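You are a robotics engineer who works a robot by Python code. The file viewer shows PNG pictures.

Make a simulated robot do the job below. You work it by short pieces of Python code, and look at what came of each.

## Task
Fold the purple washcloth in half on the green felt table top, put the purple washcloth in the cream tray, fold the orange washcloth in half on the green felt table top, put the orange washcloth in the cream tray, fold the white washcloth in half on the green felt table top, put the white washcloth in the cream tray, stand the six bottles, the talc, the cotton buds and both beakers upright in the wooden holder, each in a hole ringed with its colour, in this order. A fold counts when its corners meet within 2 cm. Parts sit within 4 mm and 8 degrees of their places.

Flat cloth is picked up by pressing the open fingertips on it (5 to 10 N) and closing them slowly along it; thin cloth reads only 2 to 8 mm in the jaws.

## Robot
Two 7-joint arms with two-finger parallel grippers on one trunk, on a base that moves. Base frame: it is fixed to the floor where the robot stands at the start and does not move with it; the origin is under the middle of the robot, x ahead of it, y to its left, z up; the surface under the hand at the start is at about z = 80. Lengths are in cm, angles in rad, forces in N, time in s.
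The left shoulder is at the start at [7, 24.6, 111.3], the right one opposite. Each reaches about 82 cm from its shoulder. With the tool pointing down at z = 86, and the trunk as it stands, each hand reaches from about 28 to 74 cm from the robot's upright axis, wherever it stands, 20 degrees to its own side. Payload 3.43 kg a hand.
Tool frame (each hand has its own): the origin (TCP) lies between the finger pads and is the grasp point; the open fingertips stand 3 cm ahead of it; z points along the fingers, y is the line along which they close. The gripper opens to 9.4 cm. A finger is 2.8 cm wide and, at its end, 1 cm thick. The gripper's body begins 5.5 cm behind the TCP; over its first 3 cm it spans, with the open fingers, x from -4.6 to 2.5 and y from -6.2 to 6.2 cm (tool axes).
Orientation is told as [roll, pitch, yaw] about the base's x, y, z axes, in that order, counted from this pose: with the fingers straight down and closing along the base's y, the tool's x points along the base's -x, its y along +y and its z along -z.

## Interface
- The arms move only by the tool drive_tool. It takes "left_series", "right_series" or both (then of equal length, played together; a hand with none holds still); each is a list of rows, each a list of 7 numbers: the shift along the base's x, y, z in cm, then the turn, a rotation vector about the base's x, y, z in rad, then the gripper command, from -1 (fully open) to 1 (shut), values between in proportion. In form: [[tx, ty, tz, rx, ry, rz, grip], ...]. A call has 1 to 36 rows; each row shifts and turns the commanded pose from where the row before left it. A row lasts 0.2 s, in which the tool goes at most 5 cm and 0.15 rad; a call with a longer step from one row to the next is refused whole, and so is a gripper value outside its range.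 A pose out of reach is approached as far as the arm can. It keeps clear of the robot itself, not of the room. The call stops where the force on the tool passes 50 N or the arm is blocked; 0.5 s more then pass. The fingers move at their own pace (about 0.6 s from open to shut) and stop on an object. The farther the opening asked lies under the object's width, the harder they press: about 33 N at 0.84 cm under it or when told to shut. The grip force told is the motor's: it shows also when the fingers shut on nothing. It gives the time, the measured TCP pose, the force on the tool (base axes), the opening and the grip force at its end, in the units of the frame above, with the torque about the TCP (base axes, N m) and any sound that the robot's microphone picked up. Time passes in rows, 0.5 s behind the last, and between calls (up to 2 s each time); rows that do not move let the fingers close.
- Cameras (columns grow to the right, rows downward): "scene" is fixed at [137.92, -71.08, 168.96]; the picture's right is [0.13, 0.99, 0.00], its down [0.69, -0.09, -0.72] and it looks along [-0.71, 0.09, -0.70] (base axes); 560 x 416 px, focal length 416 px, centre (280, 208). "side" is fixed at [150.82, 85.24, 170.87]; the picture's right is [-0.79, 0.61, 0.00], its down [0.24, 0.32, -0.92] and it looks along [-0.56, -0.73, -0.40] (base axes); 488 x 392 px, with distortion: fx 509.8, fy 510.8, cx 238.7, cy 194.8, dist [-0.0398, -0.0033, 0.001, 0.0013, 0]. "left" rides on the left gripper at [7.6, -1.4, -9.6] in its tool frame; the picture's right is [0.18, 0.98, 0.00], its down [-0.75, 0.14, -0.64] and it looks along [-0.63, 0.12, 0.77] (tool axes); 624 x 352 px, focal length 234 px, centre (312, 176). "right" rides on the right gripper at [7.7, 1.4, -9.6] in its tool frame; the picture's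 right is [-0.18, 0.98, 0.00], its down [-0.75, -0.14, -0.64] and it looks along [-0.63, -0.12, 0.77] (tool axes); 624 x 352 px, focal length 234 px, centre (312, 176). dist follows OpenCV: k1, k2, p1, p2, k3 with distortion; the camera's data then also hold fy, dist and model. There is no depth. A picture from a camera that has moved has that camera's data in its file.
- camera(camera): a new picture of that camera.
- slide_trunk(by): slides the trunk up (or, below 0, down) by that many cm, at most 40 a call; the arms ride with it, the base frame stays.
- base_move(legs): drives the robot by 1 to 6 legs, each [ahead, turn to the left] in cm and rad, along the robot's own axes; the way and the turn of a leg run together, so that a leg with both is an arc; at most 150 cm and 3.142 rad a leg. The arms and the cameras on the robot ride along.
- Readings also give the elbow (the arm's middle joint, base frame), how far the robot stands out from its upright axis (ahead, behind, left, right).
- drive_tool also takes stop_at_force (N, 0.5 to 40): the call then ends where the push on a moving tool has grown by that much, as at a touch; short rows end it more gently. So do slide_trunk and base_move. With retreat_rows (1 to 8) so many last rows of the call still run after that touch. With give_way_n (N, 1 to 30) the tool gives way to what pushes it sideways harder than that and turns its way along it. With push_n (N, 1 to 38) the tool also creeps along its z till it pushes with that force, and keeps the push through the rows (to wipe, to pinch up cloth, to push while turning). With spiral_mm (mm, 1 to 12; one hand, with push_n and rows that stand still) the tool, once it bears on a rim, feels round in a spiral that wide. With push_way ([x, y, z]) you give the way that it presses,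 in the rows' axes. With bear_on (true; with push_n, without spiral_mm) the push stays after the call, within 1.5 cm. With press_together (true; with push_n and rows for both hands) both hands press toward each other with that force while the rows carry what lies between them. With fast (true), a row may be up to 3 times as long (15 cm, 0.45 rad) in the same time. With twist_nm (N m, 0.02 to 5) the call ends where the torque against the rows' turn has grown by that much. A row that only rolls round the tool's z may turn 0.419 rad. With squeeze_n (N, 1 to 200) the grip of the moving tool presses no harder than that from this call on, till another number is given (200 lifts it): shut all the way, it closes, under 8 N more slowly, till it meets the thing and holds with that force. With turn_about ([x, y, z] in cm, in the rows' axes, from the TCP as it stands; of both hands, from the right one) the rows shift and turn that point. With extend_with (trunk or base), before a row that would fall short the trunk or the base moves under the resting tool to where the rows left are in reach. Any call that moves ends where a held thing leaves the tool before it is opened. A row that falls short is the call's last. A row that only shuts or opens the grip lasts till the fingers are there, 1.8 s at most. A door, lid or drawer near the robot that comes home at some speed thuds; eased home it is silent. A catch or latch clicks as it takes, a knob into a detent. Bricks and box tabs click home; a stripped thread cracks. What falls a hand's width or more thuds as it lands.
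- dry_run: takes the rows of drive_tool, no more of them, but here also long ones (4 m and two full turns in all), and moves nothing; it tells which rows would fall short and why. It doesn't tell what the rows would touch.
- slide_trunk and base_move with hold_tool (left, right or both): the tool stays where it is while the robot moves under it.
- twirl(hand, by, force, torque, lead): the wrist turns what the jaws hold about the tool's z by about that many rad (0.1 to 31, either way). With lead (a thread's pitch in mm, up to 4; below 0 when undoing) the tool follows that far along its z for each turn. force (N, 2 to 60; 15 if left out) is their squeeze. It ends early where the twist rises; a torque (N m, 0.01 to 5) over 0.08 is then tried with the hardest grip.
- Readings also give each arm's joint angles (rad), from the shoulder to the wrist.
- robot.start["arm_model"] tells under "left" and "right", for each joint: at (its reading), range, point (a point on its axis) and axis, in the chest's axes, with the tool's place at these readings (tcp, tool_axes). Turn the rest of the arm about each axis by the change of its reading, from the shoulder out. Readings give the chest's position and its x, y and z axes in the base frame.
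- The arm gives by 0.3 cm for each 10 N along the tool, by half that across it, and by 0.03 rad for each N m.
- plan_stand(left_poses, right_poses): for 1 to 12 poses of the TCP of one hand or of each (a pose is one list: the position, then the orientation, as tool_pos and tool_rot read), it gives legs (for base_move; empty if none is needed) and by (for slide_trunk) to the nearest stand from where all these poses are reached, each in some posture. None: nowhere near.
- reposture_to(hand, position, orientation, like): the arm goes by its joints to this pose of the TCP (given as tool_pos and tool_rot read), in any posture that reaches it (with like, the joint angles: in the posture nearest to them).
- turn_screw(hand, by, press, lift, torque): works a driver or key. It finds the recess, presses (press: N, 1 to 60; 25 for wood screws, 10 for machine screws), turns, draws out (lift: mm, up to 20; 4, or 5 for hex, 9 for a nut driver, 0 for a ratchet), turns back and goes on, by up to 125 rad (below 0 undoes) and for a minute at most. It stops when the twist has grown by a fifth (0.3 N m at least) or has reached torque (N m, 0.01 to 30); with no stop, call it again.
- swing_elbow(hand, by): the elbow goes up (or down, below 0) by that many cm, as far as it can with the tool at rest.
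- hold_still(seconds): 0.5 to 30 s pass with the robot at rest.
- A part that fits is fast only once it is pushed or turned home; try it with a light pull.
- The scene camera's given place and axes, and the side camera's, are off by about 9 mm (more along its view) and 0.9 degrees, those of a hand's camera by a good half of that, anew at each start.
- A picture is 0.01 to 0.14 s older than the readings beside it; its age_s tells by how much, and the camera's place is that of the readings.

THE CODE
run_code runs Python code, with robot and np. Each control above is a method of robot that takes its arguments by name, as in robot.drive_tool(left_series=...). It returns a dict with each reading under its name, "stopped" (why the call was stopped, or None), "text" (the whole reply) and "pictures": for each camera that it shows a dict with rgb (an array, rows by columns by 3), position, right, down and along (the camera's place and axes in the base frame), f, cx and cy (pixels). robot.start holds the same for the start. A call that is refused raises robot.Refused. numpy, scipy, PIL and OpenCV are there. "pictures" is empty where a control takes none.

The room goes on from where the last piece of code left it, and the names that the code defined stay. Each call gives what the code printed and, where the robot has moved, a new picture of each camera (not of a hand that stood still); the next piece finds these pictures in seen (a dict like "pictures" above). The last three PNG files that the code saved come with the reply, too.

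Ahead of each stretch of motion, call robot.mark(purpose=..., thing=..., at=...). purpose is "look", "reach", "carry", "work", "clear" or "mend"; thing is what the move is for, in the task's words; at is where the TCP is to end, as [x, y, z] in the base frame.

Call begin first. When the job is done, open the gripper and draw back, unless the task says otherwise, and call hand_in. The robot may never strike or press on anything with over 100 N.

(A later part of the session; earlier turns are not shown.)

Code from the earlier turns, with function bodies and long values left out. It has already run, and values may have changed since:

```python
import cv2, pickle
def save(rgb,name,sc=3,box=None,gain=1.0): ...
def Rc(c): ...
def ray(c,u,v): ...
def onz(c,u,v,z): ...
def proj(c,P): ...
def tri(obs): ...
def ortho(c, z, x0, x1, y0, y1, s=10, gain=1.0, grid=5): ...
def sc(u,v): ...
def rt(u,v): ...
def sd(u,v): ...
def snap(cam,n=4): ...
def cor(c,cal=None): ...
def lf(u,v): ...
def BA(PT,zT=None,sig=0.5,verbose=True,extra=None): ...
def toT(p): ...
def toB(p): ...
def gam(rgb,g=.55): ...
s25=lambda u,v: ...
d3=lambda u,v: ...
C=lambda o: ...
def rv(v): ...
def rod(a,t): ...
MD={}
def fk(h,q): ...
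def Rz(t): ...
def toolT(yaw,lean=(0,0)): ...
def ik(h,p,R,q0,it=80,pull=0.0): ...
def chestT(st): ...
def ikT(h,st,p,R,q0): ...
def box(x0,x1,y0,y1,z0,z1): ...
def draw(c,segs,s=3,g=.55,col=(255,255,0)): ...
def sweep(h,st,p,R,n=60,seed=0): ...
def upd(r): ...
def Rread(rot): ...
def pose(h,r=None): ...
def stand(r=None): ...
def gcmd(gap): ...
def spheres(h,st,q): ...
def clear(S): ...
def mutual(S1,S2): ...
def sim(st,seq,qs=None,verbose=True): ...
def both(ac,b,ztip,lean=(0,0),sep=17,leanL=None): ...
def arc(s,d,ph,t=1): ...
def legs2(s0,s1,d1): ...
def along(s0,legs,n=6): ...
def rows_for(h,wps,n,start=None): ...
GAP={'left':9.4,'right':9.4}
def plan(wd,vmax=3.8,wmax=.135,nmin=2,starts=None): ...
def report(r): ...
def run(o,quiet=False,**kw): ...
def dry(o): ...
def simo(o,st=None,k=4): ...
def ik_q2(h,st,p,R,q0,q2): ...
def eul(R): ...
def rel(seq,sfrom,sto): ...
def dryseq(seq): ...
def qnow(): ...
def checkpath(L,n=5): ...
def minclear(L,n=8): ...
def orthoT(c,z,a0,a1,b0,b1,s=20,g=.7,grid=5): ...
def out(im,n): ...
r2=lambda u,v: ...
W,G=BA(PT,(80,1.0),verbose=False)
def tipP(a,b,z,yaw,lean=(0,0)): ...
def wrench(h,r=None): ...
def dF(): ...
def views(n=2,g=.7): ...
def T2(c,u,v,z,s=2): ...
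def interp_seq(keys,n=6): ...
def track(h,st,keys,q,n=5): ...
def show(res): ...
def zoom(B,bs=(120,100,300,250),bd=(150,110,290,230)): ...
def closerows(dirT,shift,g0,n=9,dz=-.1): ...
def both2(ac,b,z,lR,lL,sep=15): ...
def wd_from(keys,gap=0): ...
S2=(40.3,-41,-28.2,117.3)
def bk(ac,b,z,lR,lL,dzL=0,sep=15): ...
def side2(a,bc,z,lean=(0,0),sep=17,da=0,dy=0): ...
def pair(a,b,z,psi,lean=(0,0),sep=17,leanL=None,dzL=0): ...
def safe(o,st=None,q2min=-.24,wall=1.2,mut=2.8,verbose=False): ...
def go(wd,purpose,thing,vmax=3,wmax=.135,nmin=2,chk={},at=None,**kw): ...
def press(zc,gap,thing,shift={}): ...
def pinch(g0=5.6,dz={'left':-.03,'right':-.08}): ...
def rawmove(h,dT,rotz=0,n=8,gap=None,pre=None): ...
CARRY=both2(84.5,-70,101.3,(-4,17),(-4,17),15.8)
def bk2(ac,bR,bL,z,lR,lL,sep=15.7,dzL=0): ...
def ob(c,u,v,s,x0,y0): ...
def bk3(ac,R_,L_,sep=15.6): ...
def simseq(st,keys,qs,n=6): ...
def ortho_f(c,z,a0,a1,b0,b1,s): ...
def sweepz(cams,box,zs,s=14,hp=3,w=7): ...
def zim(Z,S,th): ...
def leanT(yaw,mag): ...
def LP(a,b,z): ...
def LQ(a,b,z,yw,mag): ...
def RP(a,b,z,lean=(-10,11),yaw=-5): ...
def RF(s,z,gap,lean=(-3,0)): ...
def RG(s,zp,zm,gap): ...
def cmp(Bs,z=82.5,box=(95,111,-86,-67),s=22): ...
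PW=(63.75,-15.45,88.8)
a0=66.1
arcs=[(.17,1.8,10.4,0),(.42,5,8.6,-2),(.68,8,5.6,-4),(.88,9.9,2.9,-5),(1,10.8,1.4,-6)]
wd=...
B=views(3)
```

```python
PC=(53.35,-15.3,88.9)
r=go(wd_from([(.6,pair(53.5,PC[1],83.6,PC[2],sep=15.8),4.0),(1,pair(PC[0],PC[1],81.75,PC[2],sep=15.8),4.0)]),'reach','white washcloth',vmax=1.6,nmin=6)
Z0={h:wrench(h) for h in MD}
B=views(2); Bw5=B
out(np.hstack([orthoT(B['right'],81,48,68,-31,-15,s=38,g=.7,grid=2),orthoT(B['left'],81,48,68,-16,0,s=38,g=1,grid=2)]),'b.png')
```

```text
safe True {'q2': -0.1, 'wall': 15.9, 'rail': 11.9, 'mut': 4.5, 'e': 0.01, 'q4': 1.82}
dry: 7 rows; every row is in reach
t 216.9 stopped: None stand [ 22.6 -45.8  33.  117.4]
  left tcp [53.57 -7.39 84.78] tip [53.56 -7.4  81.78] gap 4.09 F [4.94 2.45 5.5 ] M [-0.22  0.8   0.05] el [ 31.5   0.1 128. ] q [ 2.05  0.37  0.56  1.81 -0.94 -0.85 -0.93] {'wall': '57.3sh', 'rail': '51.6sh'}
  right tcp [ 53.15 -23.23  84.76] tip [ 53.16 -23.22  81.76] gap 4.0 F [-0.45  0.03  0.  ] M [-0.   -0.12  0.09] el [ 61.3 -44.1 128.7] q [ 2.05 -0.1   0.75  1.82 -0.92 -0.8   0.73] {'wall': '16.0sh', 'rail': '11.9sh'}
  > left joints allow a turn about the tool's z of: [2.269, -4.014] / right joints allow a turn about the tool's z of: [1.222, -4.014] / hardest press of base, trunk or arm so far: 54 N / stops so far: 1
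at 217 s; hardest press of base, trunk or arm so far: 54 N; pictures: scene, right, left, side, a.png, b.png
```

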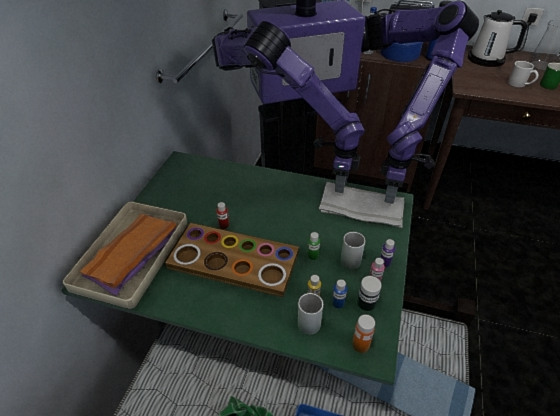

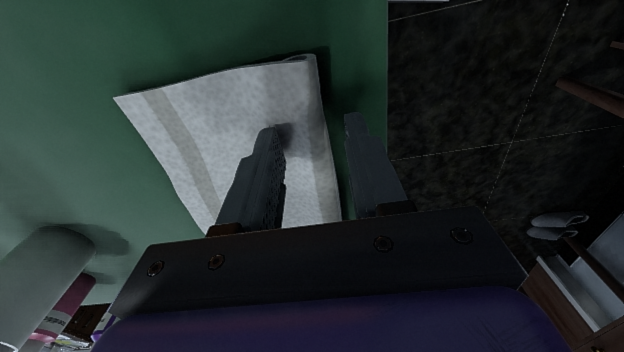

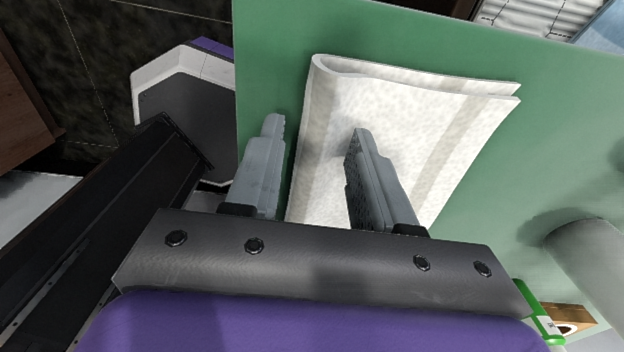

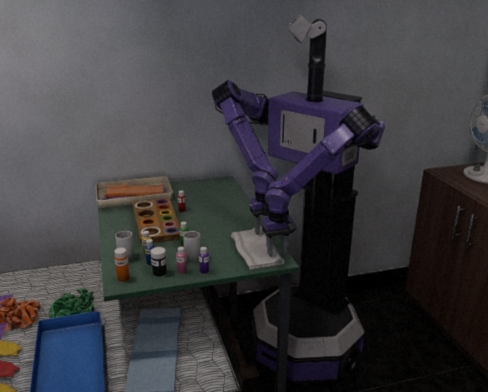

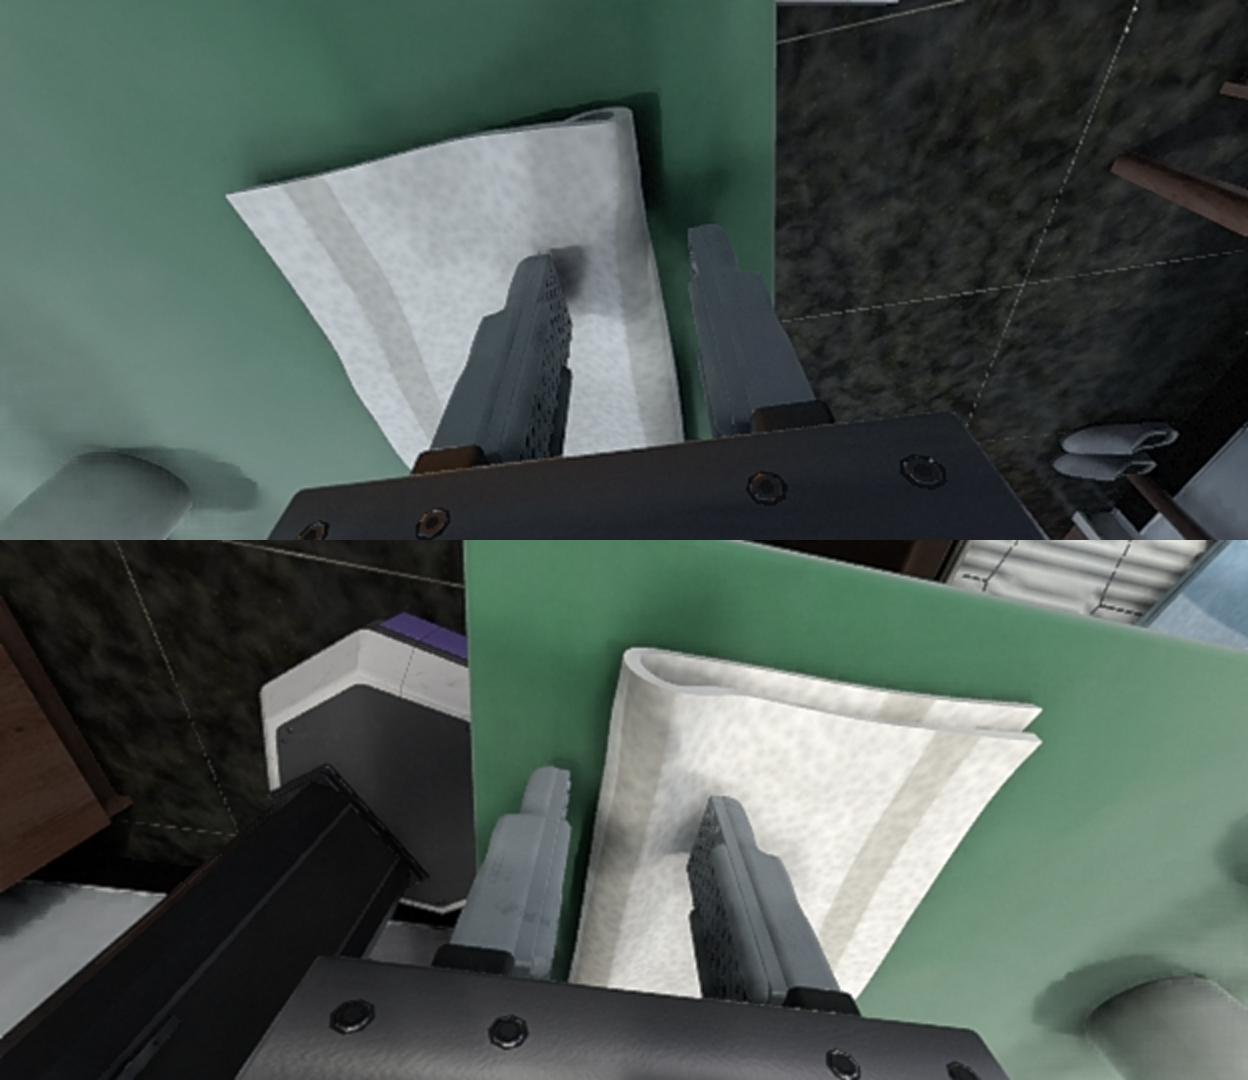

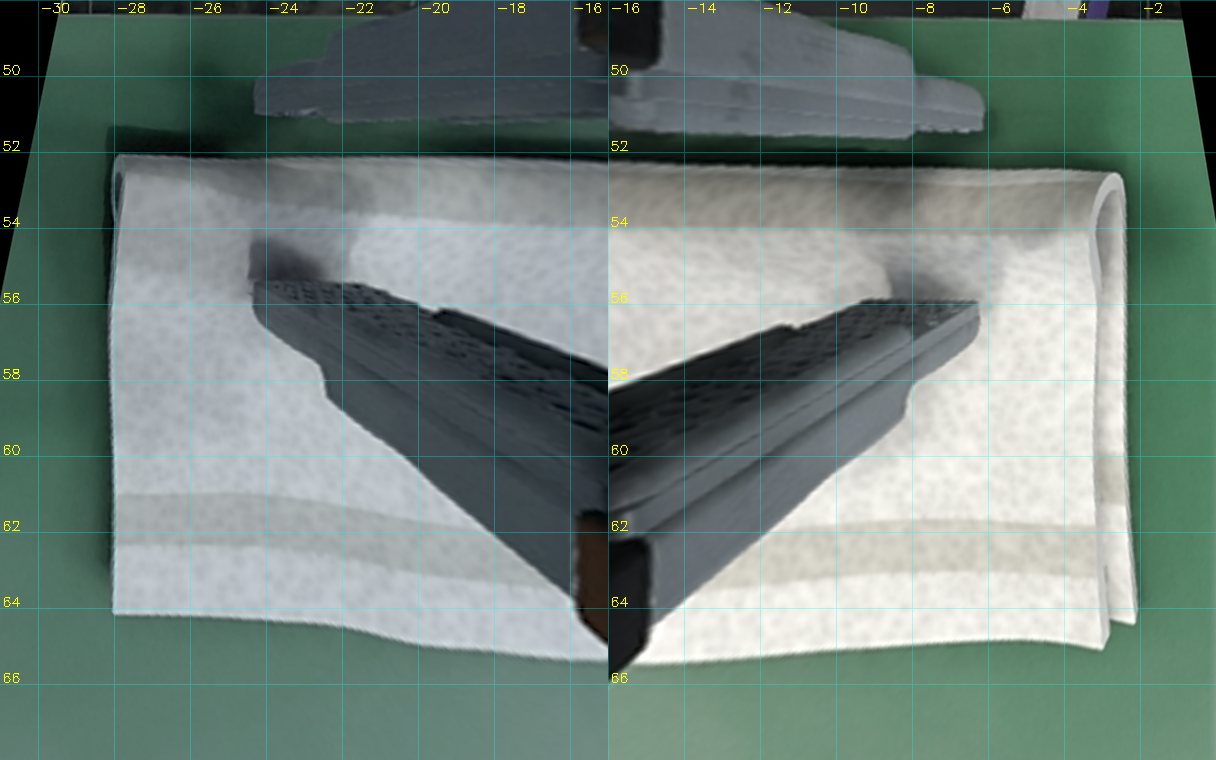

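```python
ua=toB(np.array([np.sin(np.radians(PC[2])),-np.cos(np.radians(PC[2])),0]))
ser={}
for h in MD:
    p,R=pose(h); dz=80.40-(p+3*R[:,2])[2]
    rows=[[0,0,dz*f,0,0,0,gcmd(4.0)] for f in (.35,.33,.2,.12)]
    gs=np.linspace(4.0,1.9,7)[1:]
    rows+=[[*(ua*.2),0,0,0,gcmd(g)] for g in gs]
    ser[h+'_series']=np.array(rows,float).tolist()
robot.mark(purpose='reach',thing='white washcloth',at=toB(pose('right')[0]+[1.8,0,-1.2]).tolist())
r=upd(robot.drive_tool(**ser));report(r);dF();GAP.update(left=1.9,right=1.9)
B=views(2); Bw6=B
out(np.hstack([orthoT(B['right'],81,48,68,-31,-15,s=38,g=.7,grid=2),orthoT(B['left'],81,48,68,-16,0,s=38,g=1,grid=2)]),'b.png')
```

```text
t 219.4 stopped: None stand [ 22.4 -45.9  33.1 117.4]
  left tcp [54.48 -7.42 83.64] tip [54.47 -7.42 80.64] gap 1.86 F [ 0.71  2.77 10.2 ] M [-0.15  0.77  0.05] el [ 32.6  -0.2 126.9] q [ 2.01  0.34  0.57  1.75 -0.93 -0.85 -0.94] {'wall': '57.3sh', 'rail': '51.6sh'}
  right tcp [ 54.14 -23.23  83.6 ] tip [ 54.13 -23.23  80.6 ] gap 1.86 F [-3.85  0.16  4.4 ] M [-0.01 -0.13  0.07] el [ 61.9 -44.2 127.7] q [ 2.01 -0.09  0.73  1.78 -0.92 -0.79  0.68] {'wall': '16.0sh', 'rail': '11.8sh'}
  > left joints allow a turn about the tool's z of: [2.269, -4.014] / right joints allow a turn about the tool's z of: [1.396, -4.014] / hardest press of base, trunk or arm so far: 54 N / stops so far: 1
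 d left [-4.24  0.33  4.7   0.07 -0.03  0.  ]
 d right [-3.4   0.13  4.4  -0.01 -0.01 -0.02]
at 219 s; hardest press of base, trunk or arm so far: 54 N; pictures: scene, right, left, side, a.png, b.png
```

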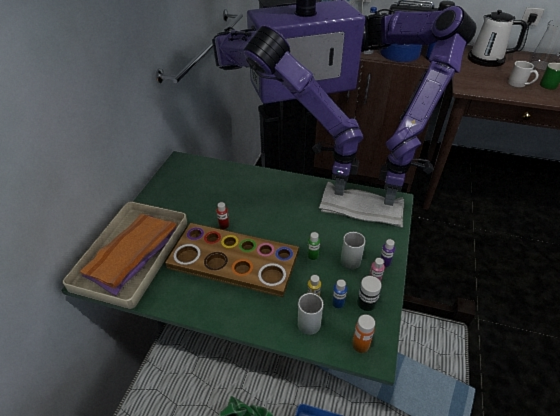

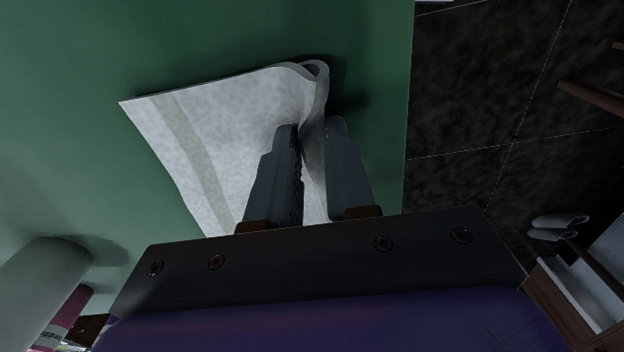

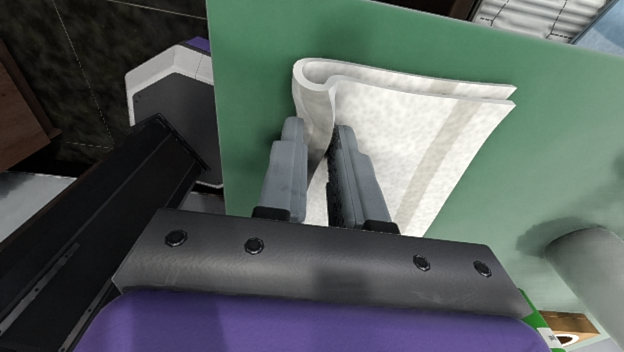

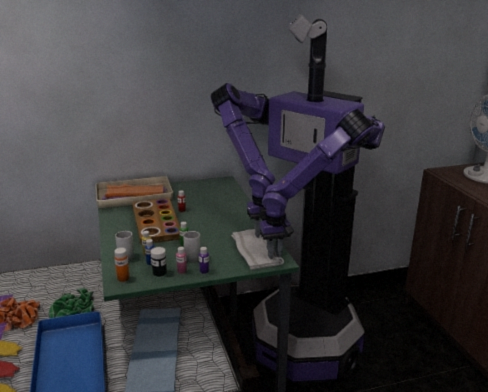

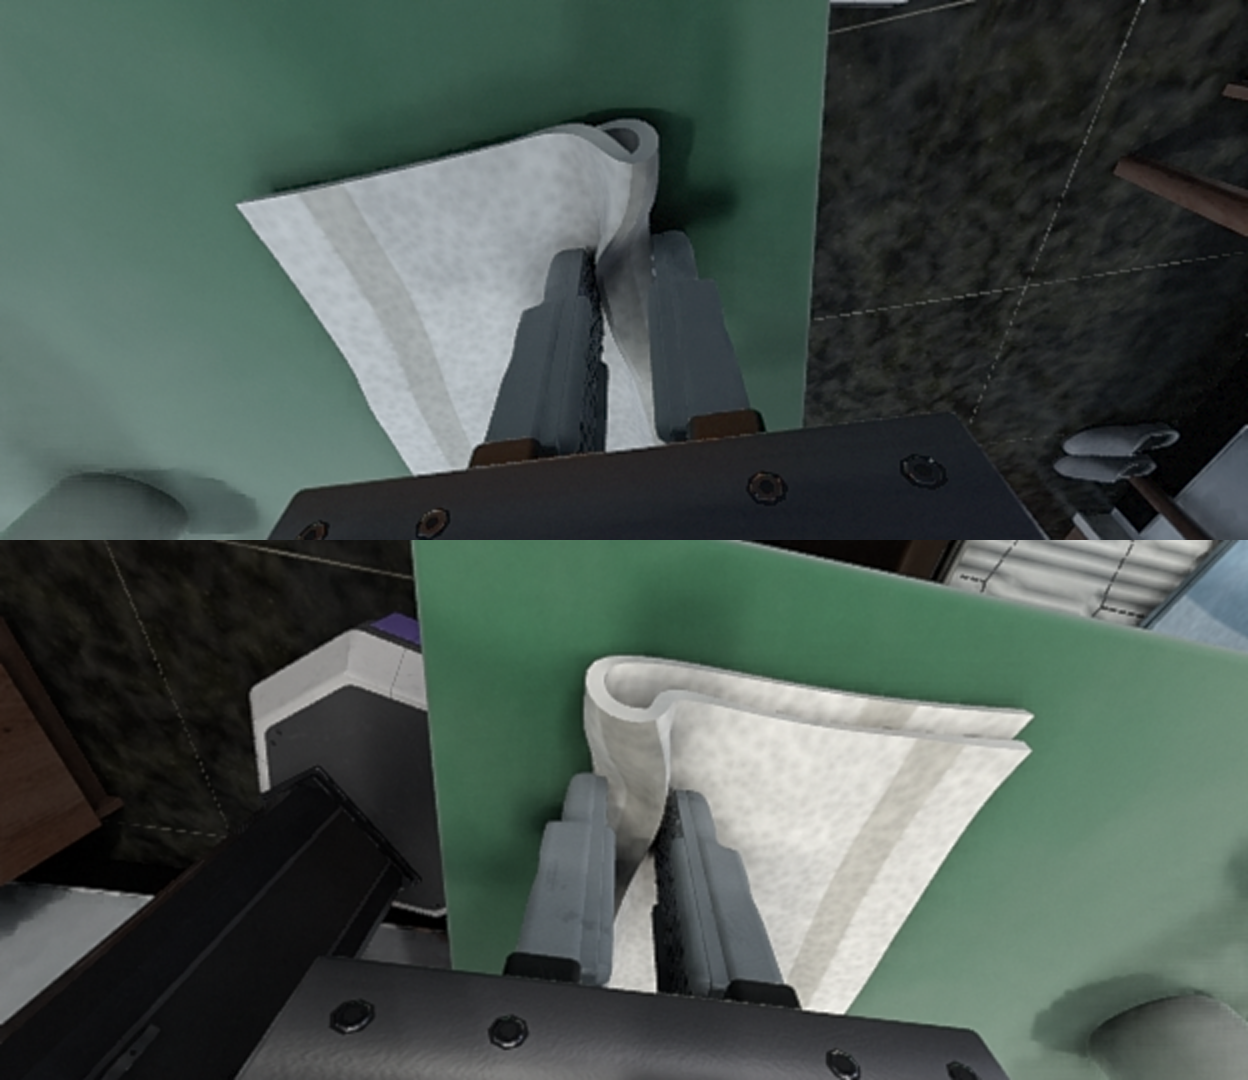

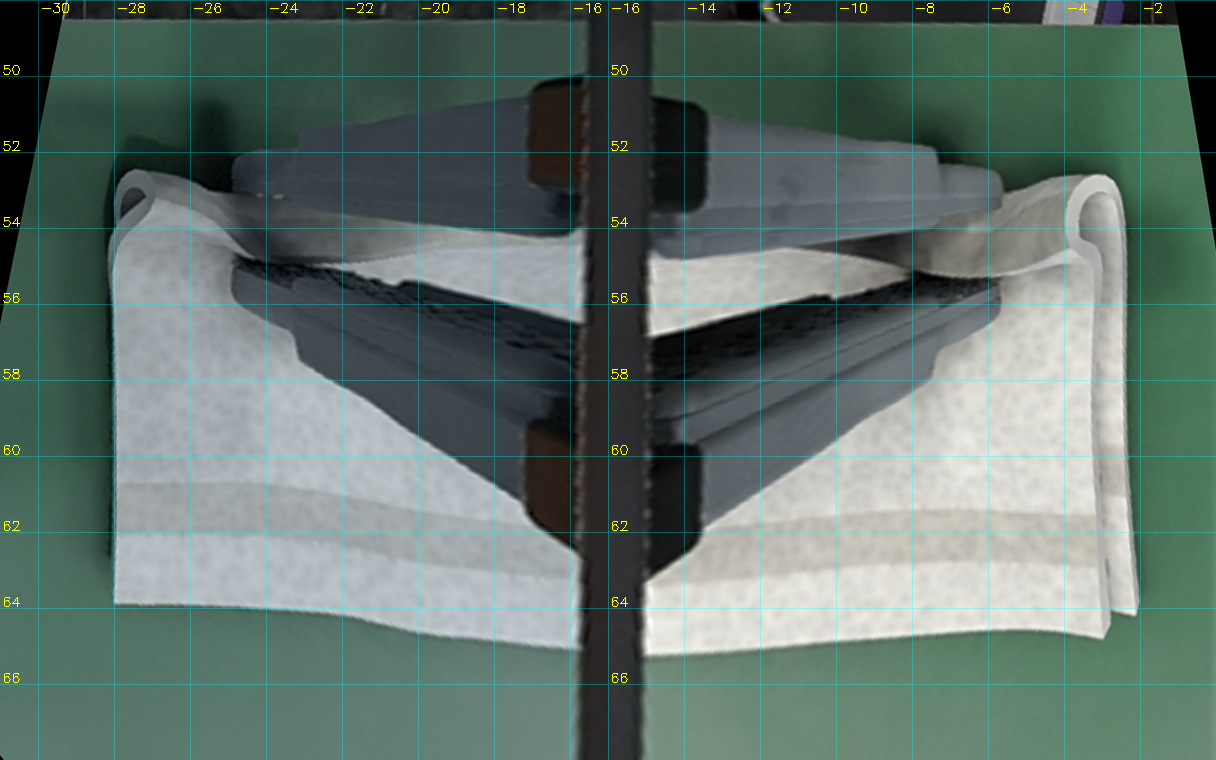

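```python
rows=[[*(ua*.17+[0,0,-.04]),0,0,0,gcmd(1.55)],[*(ua*.17),0,0,0,gcmd(1.22)],[*(ua*.15),0,0,0,gcmd(.88)],[0,0,0,0,0,0,1.],[0,0,0,0,0,0,1.]]
rows=np.array(rows,float).tolist()
r=upd(robot.drive_tool(left_series=rows,right_series=rows));report(r);dF();GAP.update(left=0,right=0);print(r['left_grasp_force'],r['right_grasp_force'])
B=views(2); Bw7=B
out(np.hstack([orthoT(B['right'],81,48,68,-31,-15,s=38,g=.7,grid=2),orthoT(B['left'],81,48,68,-16,0,s=38,g=1,grid=2)]),'b.png')
```

```text
t 225.4 stopped: None stand [ 22.4 -45.9  33.1 117.4]
  left tcp [55.   -7.44 83.69] tip [54.98 -7.46 80.69] gap 0.46 F [ 1.16  1.12 12.4 ] M [-0.15  0.92  0.07] el [ 32.9  -0.3 126.6] q [ 2.    0.33  0.58  1.73 -0.91 -0.86 -0.95] {'wall': '57.3sh', 'rail': '51.6sh'}
  right tcp [ 54.65 -23.23  83.61] tip [ 54.64 -23.21  80.61] gap 0.75 F [-3.48  0.85  5.4 ] M [ 0.05 -0.11  0.07] el [ 62.  -44.4 127.7] q [ 2.01 -0.08  0.72  1.78 -0.92 -0.79  0.67] {'wall': '16.0sh', 'rail': '11.7sh'}
  > left joints allow a turn about the tool's z of: [2.269, -4.014] / right joints allow a turn about the tool's z of: [1.396, -4.014] / hardest press of base, trunk or arm so far: 54 N / stops so far: 1
 d left [-3.78 -1.32  6.9   0.07  0.12  0.02]
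 d right [-3.03  0.82  5.4   0.06  0.01 -0.02]
32.9 7.7
at 225 s; hardest press of base, trunk or arm so far: 54 N; pictures: scene, right, left, side, a.png, b.png
```

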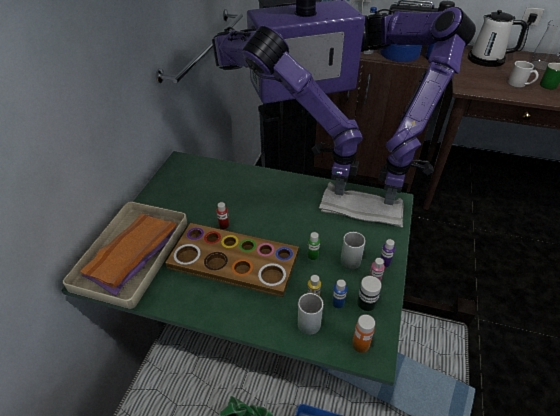

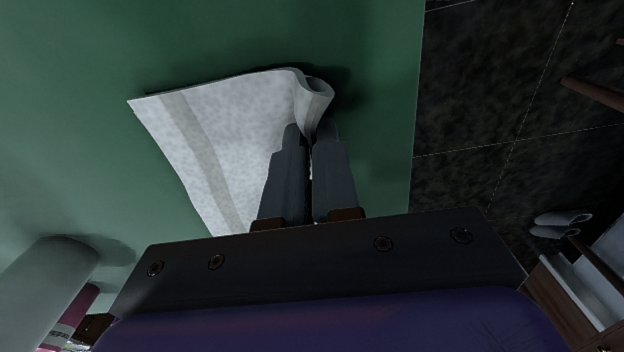

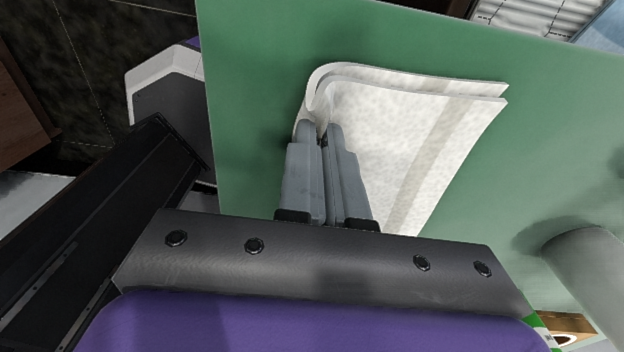

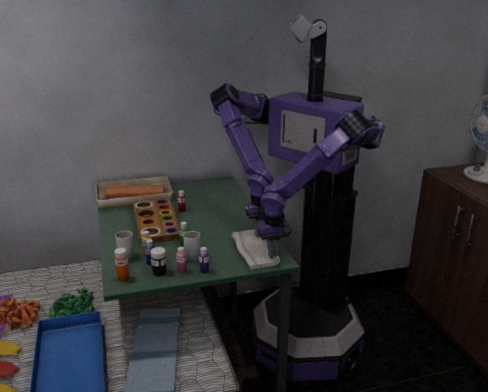

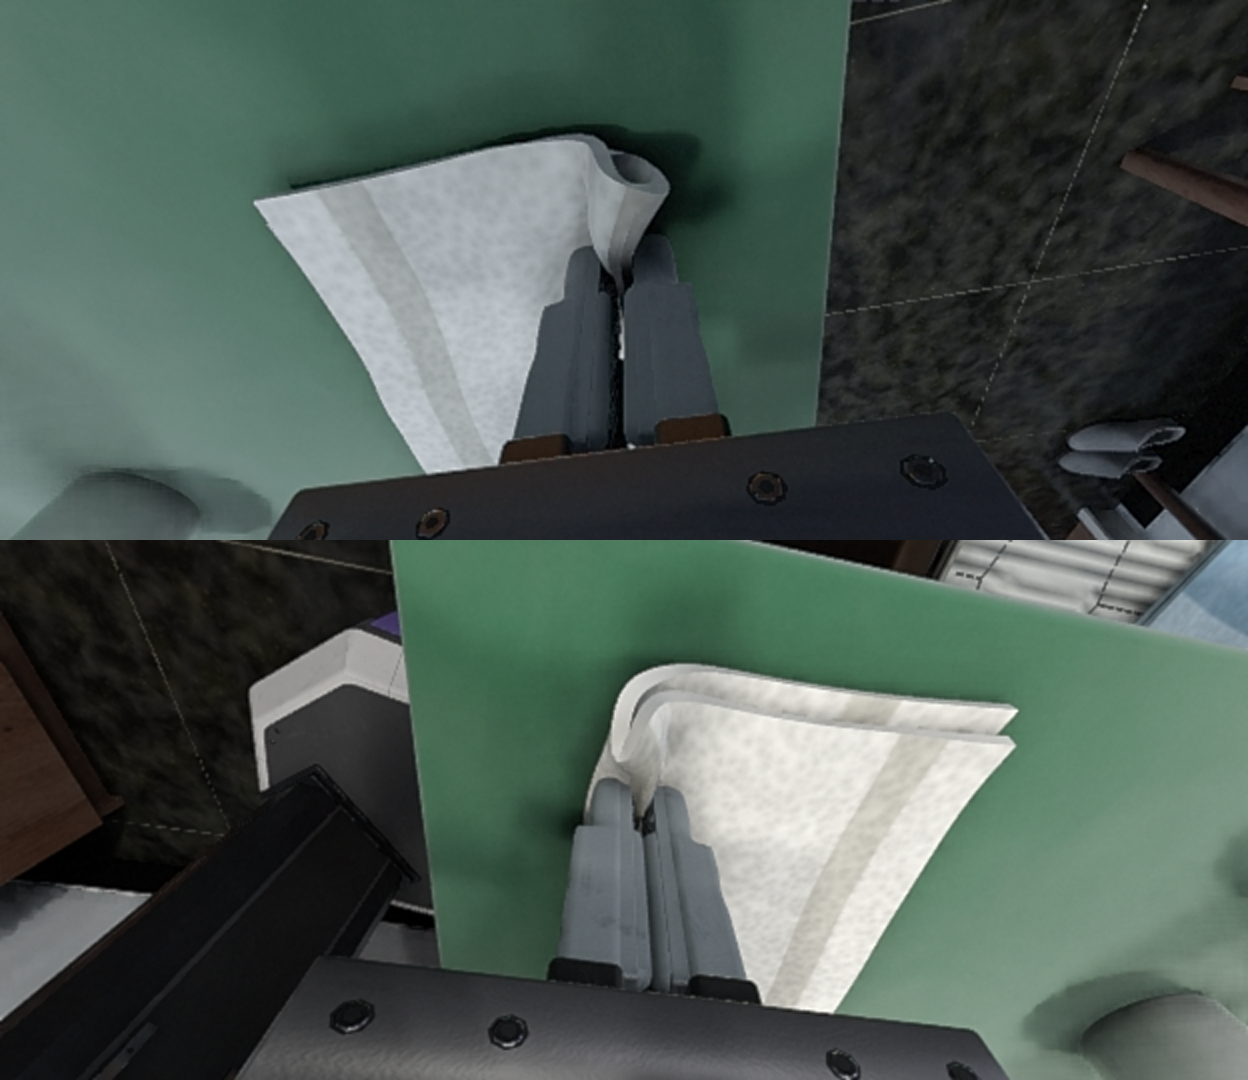

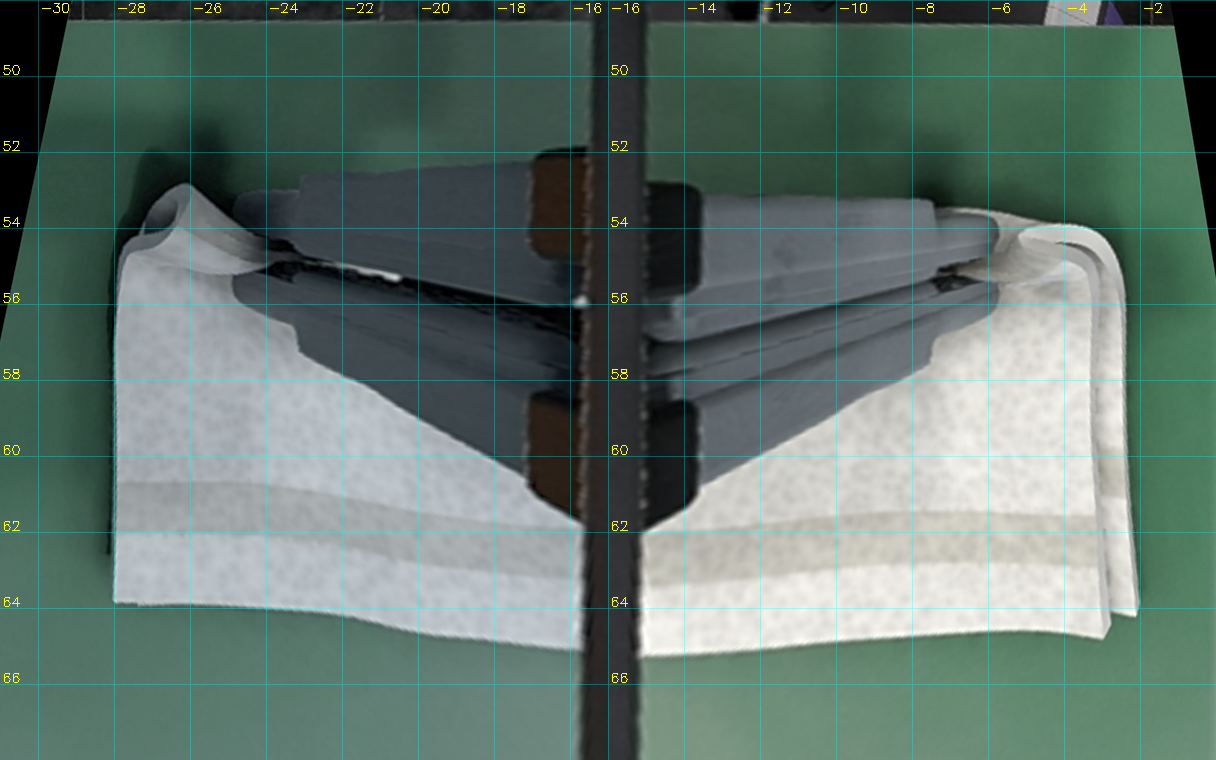

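```python
Cc=rel([CARRY],S2,stand())[0]
tp={h:Cc[h][0]+3*Cc[h][1][:,2] for h in Cc}; cm=(tp['left']+tp['right'])/2; dv=tp['left']-tp['right']; psiC=np.degrees(np.arctan2(dv[1],dv[0])); print(cm,psiC,np.linalg.norm(dv))
wd=wd_from([(.13,pair(55.3,-15.33,83.4,88.8,sep=15.75),0),(.42,pair(59.5,-15.6,90.6,87.5,sep=15.72),0),(.7,pair(64.5,-17.5,97.3,75,(-7,3),sep=15.72),0),(1,{h:(Cc[h][0]+(.04 if h=='right' else -.04)*dv/15.8,Cc[h][1]) for h in Cc},0)])
o=plan(wd,vmax=2.2,wmax=.075,nmin=14)
print('sep',[round(float(np.linalg.norm((a[0]+3*a[1][:,2])-(b[0]+3*b[1][:,2]))),2) for a,b in zip(o['left'][1],o['right'][1])])
r=go(wd,'carry','white washcloth',vmax=2.2,wmax=.075,nmin=14)
B=views(2); Bw8=B; print(r['left_grasp_force'],r['right_grasp_force'])
zoom(B,(270,130,400,260),(170,140,290,260))
```

```text
[ 69.06 -21.1  101.37] 61.25077012475408 15.800000000000008
sep [15.76, 15.76, 15.75, 15.75, 15.74, 15.74, 15.73, 15.72, 15.72, 15.71, 15.69, 15.68, 15.69, 15.72, 15.74, 15.74, 15.73, 15.72, 15.72, 15.72]
safe True {'q2': -0.08, 'wall': 15.3, 'rail': 11.7, 'mut': 4.5, 'e': 0.0, 'q4': 1.34}
dry: 19 rows; every row is in reach
t 229.8 stopped: None stand [ 22.6 -45.8  33.  117.4]
  left tcp [ 72.25 -13.94 103.87] tip [ 73.13 -14.2  101.01] gap 0.43 F [4.7  2.78 6.  ] M [-0.18  1.11 -0.05] el [ 34.9  -4.1 129.7] q [ 2.07  0.21  1.    1.35 -0.68 -1.15 -1.42] {'wall': '57.3sh', 'rail': '51.6sh'}
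  right tcp [ 64.73 -27.75 103.99] tip [ 65.59 -28.02 101.13] gap 0.7 F [-0.52  0.22 -0.7 ] M [-0.01 -0.14  0.05] el [ 56.7 -53.9 140.8] q [ 2.59  0.09  0.71  1.92 -0.56 -1.19  0.99] {'wall': '15.4sh', 'rail': '12.0sh'}
  > left joints allow a turn about the tool's z of: [1.745, -3.84] / right joints allow a turn about the tool's z of: [1.745, -5.061] / hardest press of base, trunk or arm so far: 54 N / stops so far: 1
32.9 5.8
at 231 s; hardest press of base, trunk or arm so far: 54 N; pictures: scene, right, left, side, a.png, b.png, c.png
```

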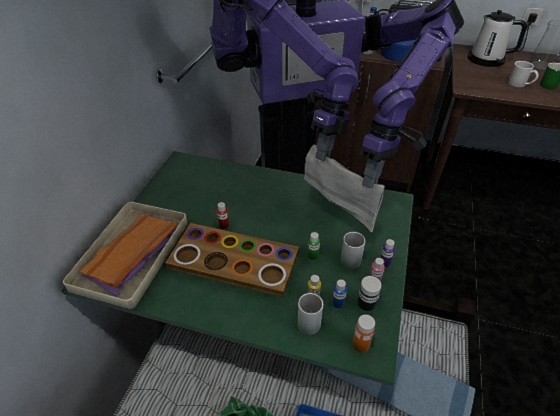

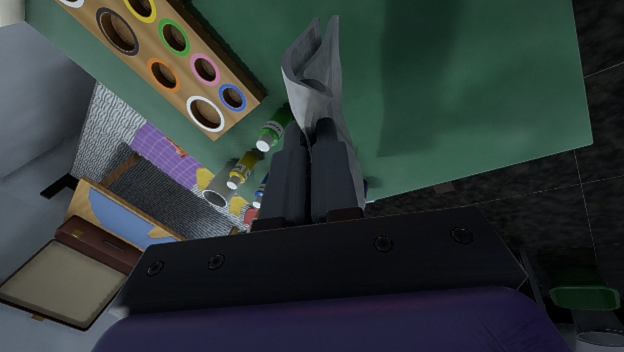

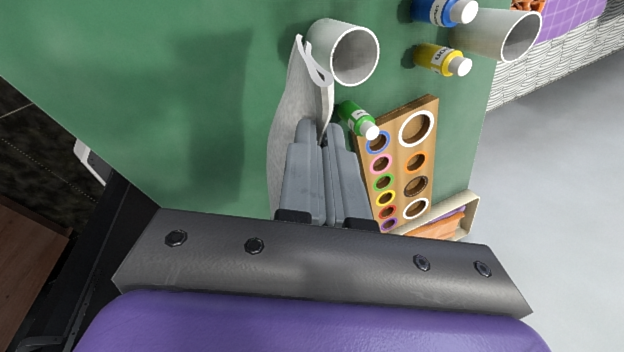

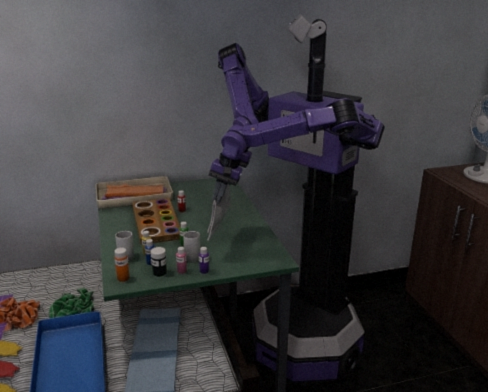

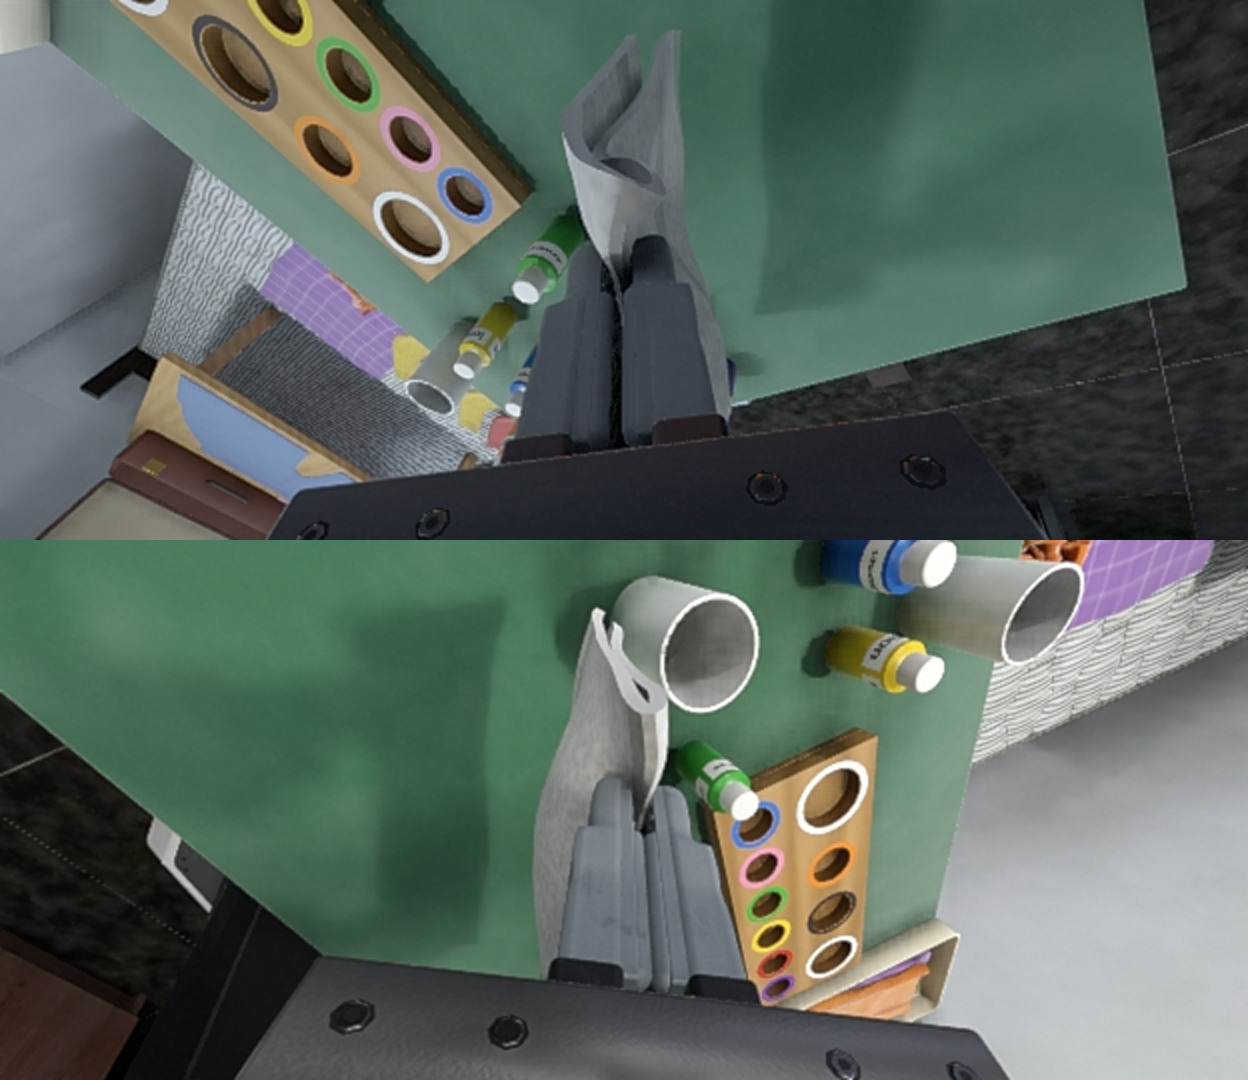

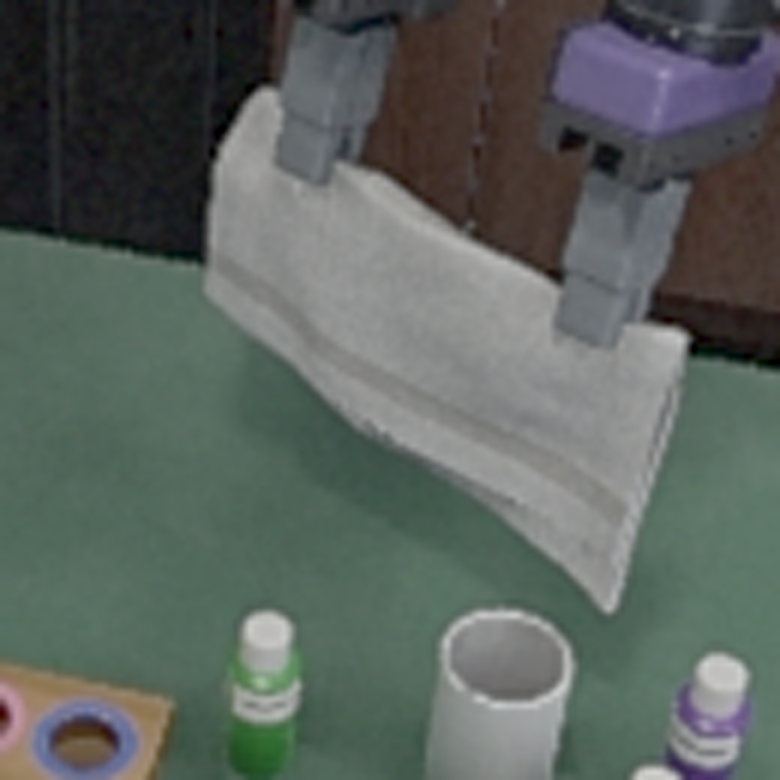

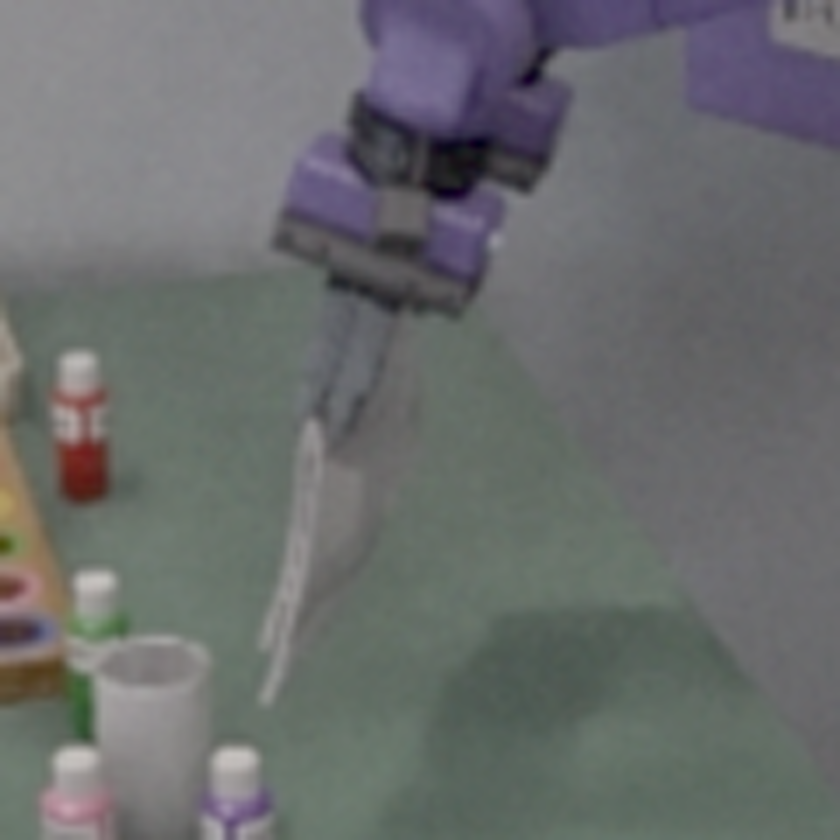

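```python
P1,e=tri([ob(B['scene'],612,612,6,270,130),ob(B['side'],267,703,7,170,140),ob(B['left'],597,68,2,0,0)]); print('left bottom corner',toT(P1),e)
P2,e=tri([ob(B['side'],264,651,7,170,140),ob(B['left'],617,85,2,0,0)]); print('left top corner',toT(P2),e,np.linalg.norm(P1-P2))
P3,e=tri([ob(B['scene'],208,292,6,270,130),ob(B['right'],632,35,2,0,0)]); print('right top corner',toT(P3),e)
L=legs2(stand(),S2,8); print(L)
items={k:toT(W[k]) for k in('red','gre','pur','pin','blu','yel','bla','ora','bk1','bk2')}
pts=[toT(P1),toT(P3),(toT(P1)+toT(P3))/2]
c1,R1=chestT(stand())
for s in along(stand(),L,4):
    c2,R2=chestT(s); print(np.round(s,1),[np.round((c2+R2@R1.T@(p-c1))[:2],0) for p in pts[:2]])
checkpath(L,4)
```

```text
left bottom corner [ 76.75 -11.05  88.56] [array([0.5, 0. ]), array([-0.2,  0.1]), array([0.1, 1.8])]
left top corner [ 76.78 -11.19  91.33] [array([-0.1, -0. ]), array([-0.4, -0. ])] 2.7719051406922284
right top corner [ 64.39 -32.94  92.12] [array([-0.1, -0. ]), array([0.2, 0.3])]
[[8.0, -0.0011027882859202024], [11.53793416301551, -1.0678266112117087]]
[ 24.3 -44.7  33.  117.4] [array([ 78., -10.]), array([ 66., -32.])]
[ 26.  -43.6  33.  117.4] [array([80., -9.]), array([ 68., -31.])]
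[ 27.6 -42.5  33.  117.4] [array([82., -8.]), array([ 69., -30.])]
[ 29.3 -41.5  33.  117.4] [array([83., -7.]), array([ 71., -29.])]
[ 31.9 -40.2  17.7 117.4] [array([ 93., -21.]), array([ 76., -39.])]
[ 34.7 -39.7   2.4 117.4] [array([ 99., -37.]), array([ 77., -50.])]
[ 37.6 -40.  -12.9 117.4] [array([100., -55.]), array([ 76., -61.])]
[ 40.3 -41.  -28.2 117.4] [array([ 97., -72.]), array([ 72., -71.])]
[ 24.3 -44.7  33.  117.4] 12.9sh | [ 26.  -43.6  33.  117.4] 13.8sh | [ 27.6 -42.5  33.  117.4] 14.7sh | [ 29.3 -41.5  33.  117.4] 15.6sh | [ 31.9 -40.2  17.7 117.4] 13.4sh | [ 34.7 -39.7   2.4 117.4] 10.4sh | [ 37.6 -40.  -12.9 117.4] 8.6sh | [ 40.3 -41.  -28.2 117.4] 4.4el |
at 231 s; hardest press of base, trunk or arm so far: 54 N; pictures: none, as the robot has not moved
```

```python
cL=snap('left',6); cD=snap('side',12); cS=snap('scene',10); cR=snap('right',6)
out(np.hstack([cv2.resize(gam(c['rgb'],g)[y0:y0+150,x0:x0+100],None,fx=6.4,fy=6.4,interpolation=cv2.INTER_CUBIC) for c,g,x0,y0 in[(cL,1.2,260,20),(cR,.6,265,5)]]),'a.png')
save(gam(cD['rgb']),'b.png',16,(190,180,245,250))
out(np.hstack([cv2.resize(gam(c['rgb'],g)[y0:y0+110,x0:x0+80],None,fx=8,fy=8,interpolation=cv2.INTER_CUBIC) for c,g,x0,y0 in[(Bw7['left'],1.2,280,50),(Bw7['right'],.6,275,50)]]),'c.png')
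```

```text
at 231 s; hardest press of base, trunk or arm so far: 54 N; pictures: a.png, b.png, c.png
```

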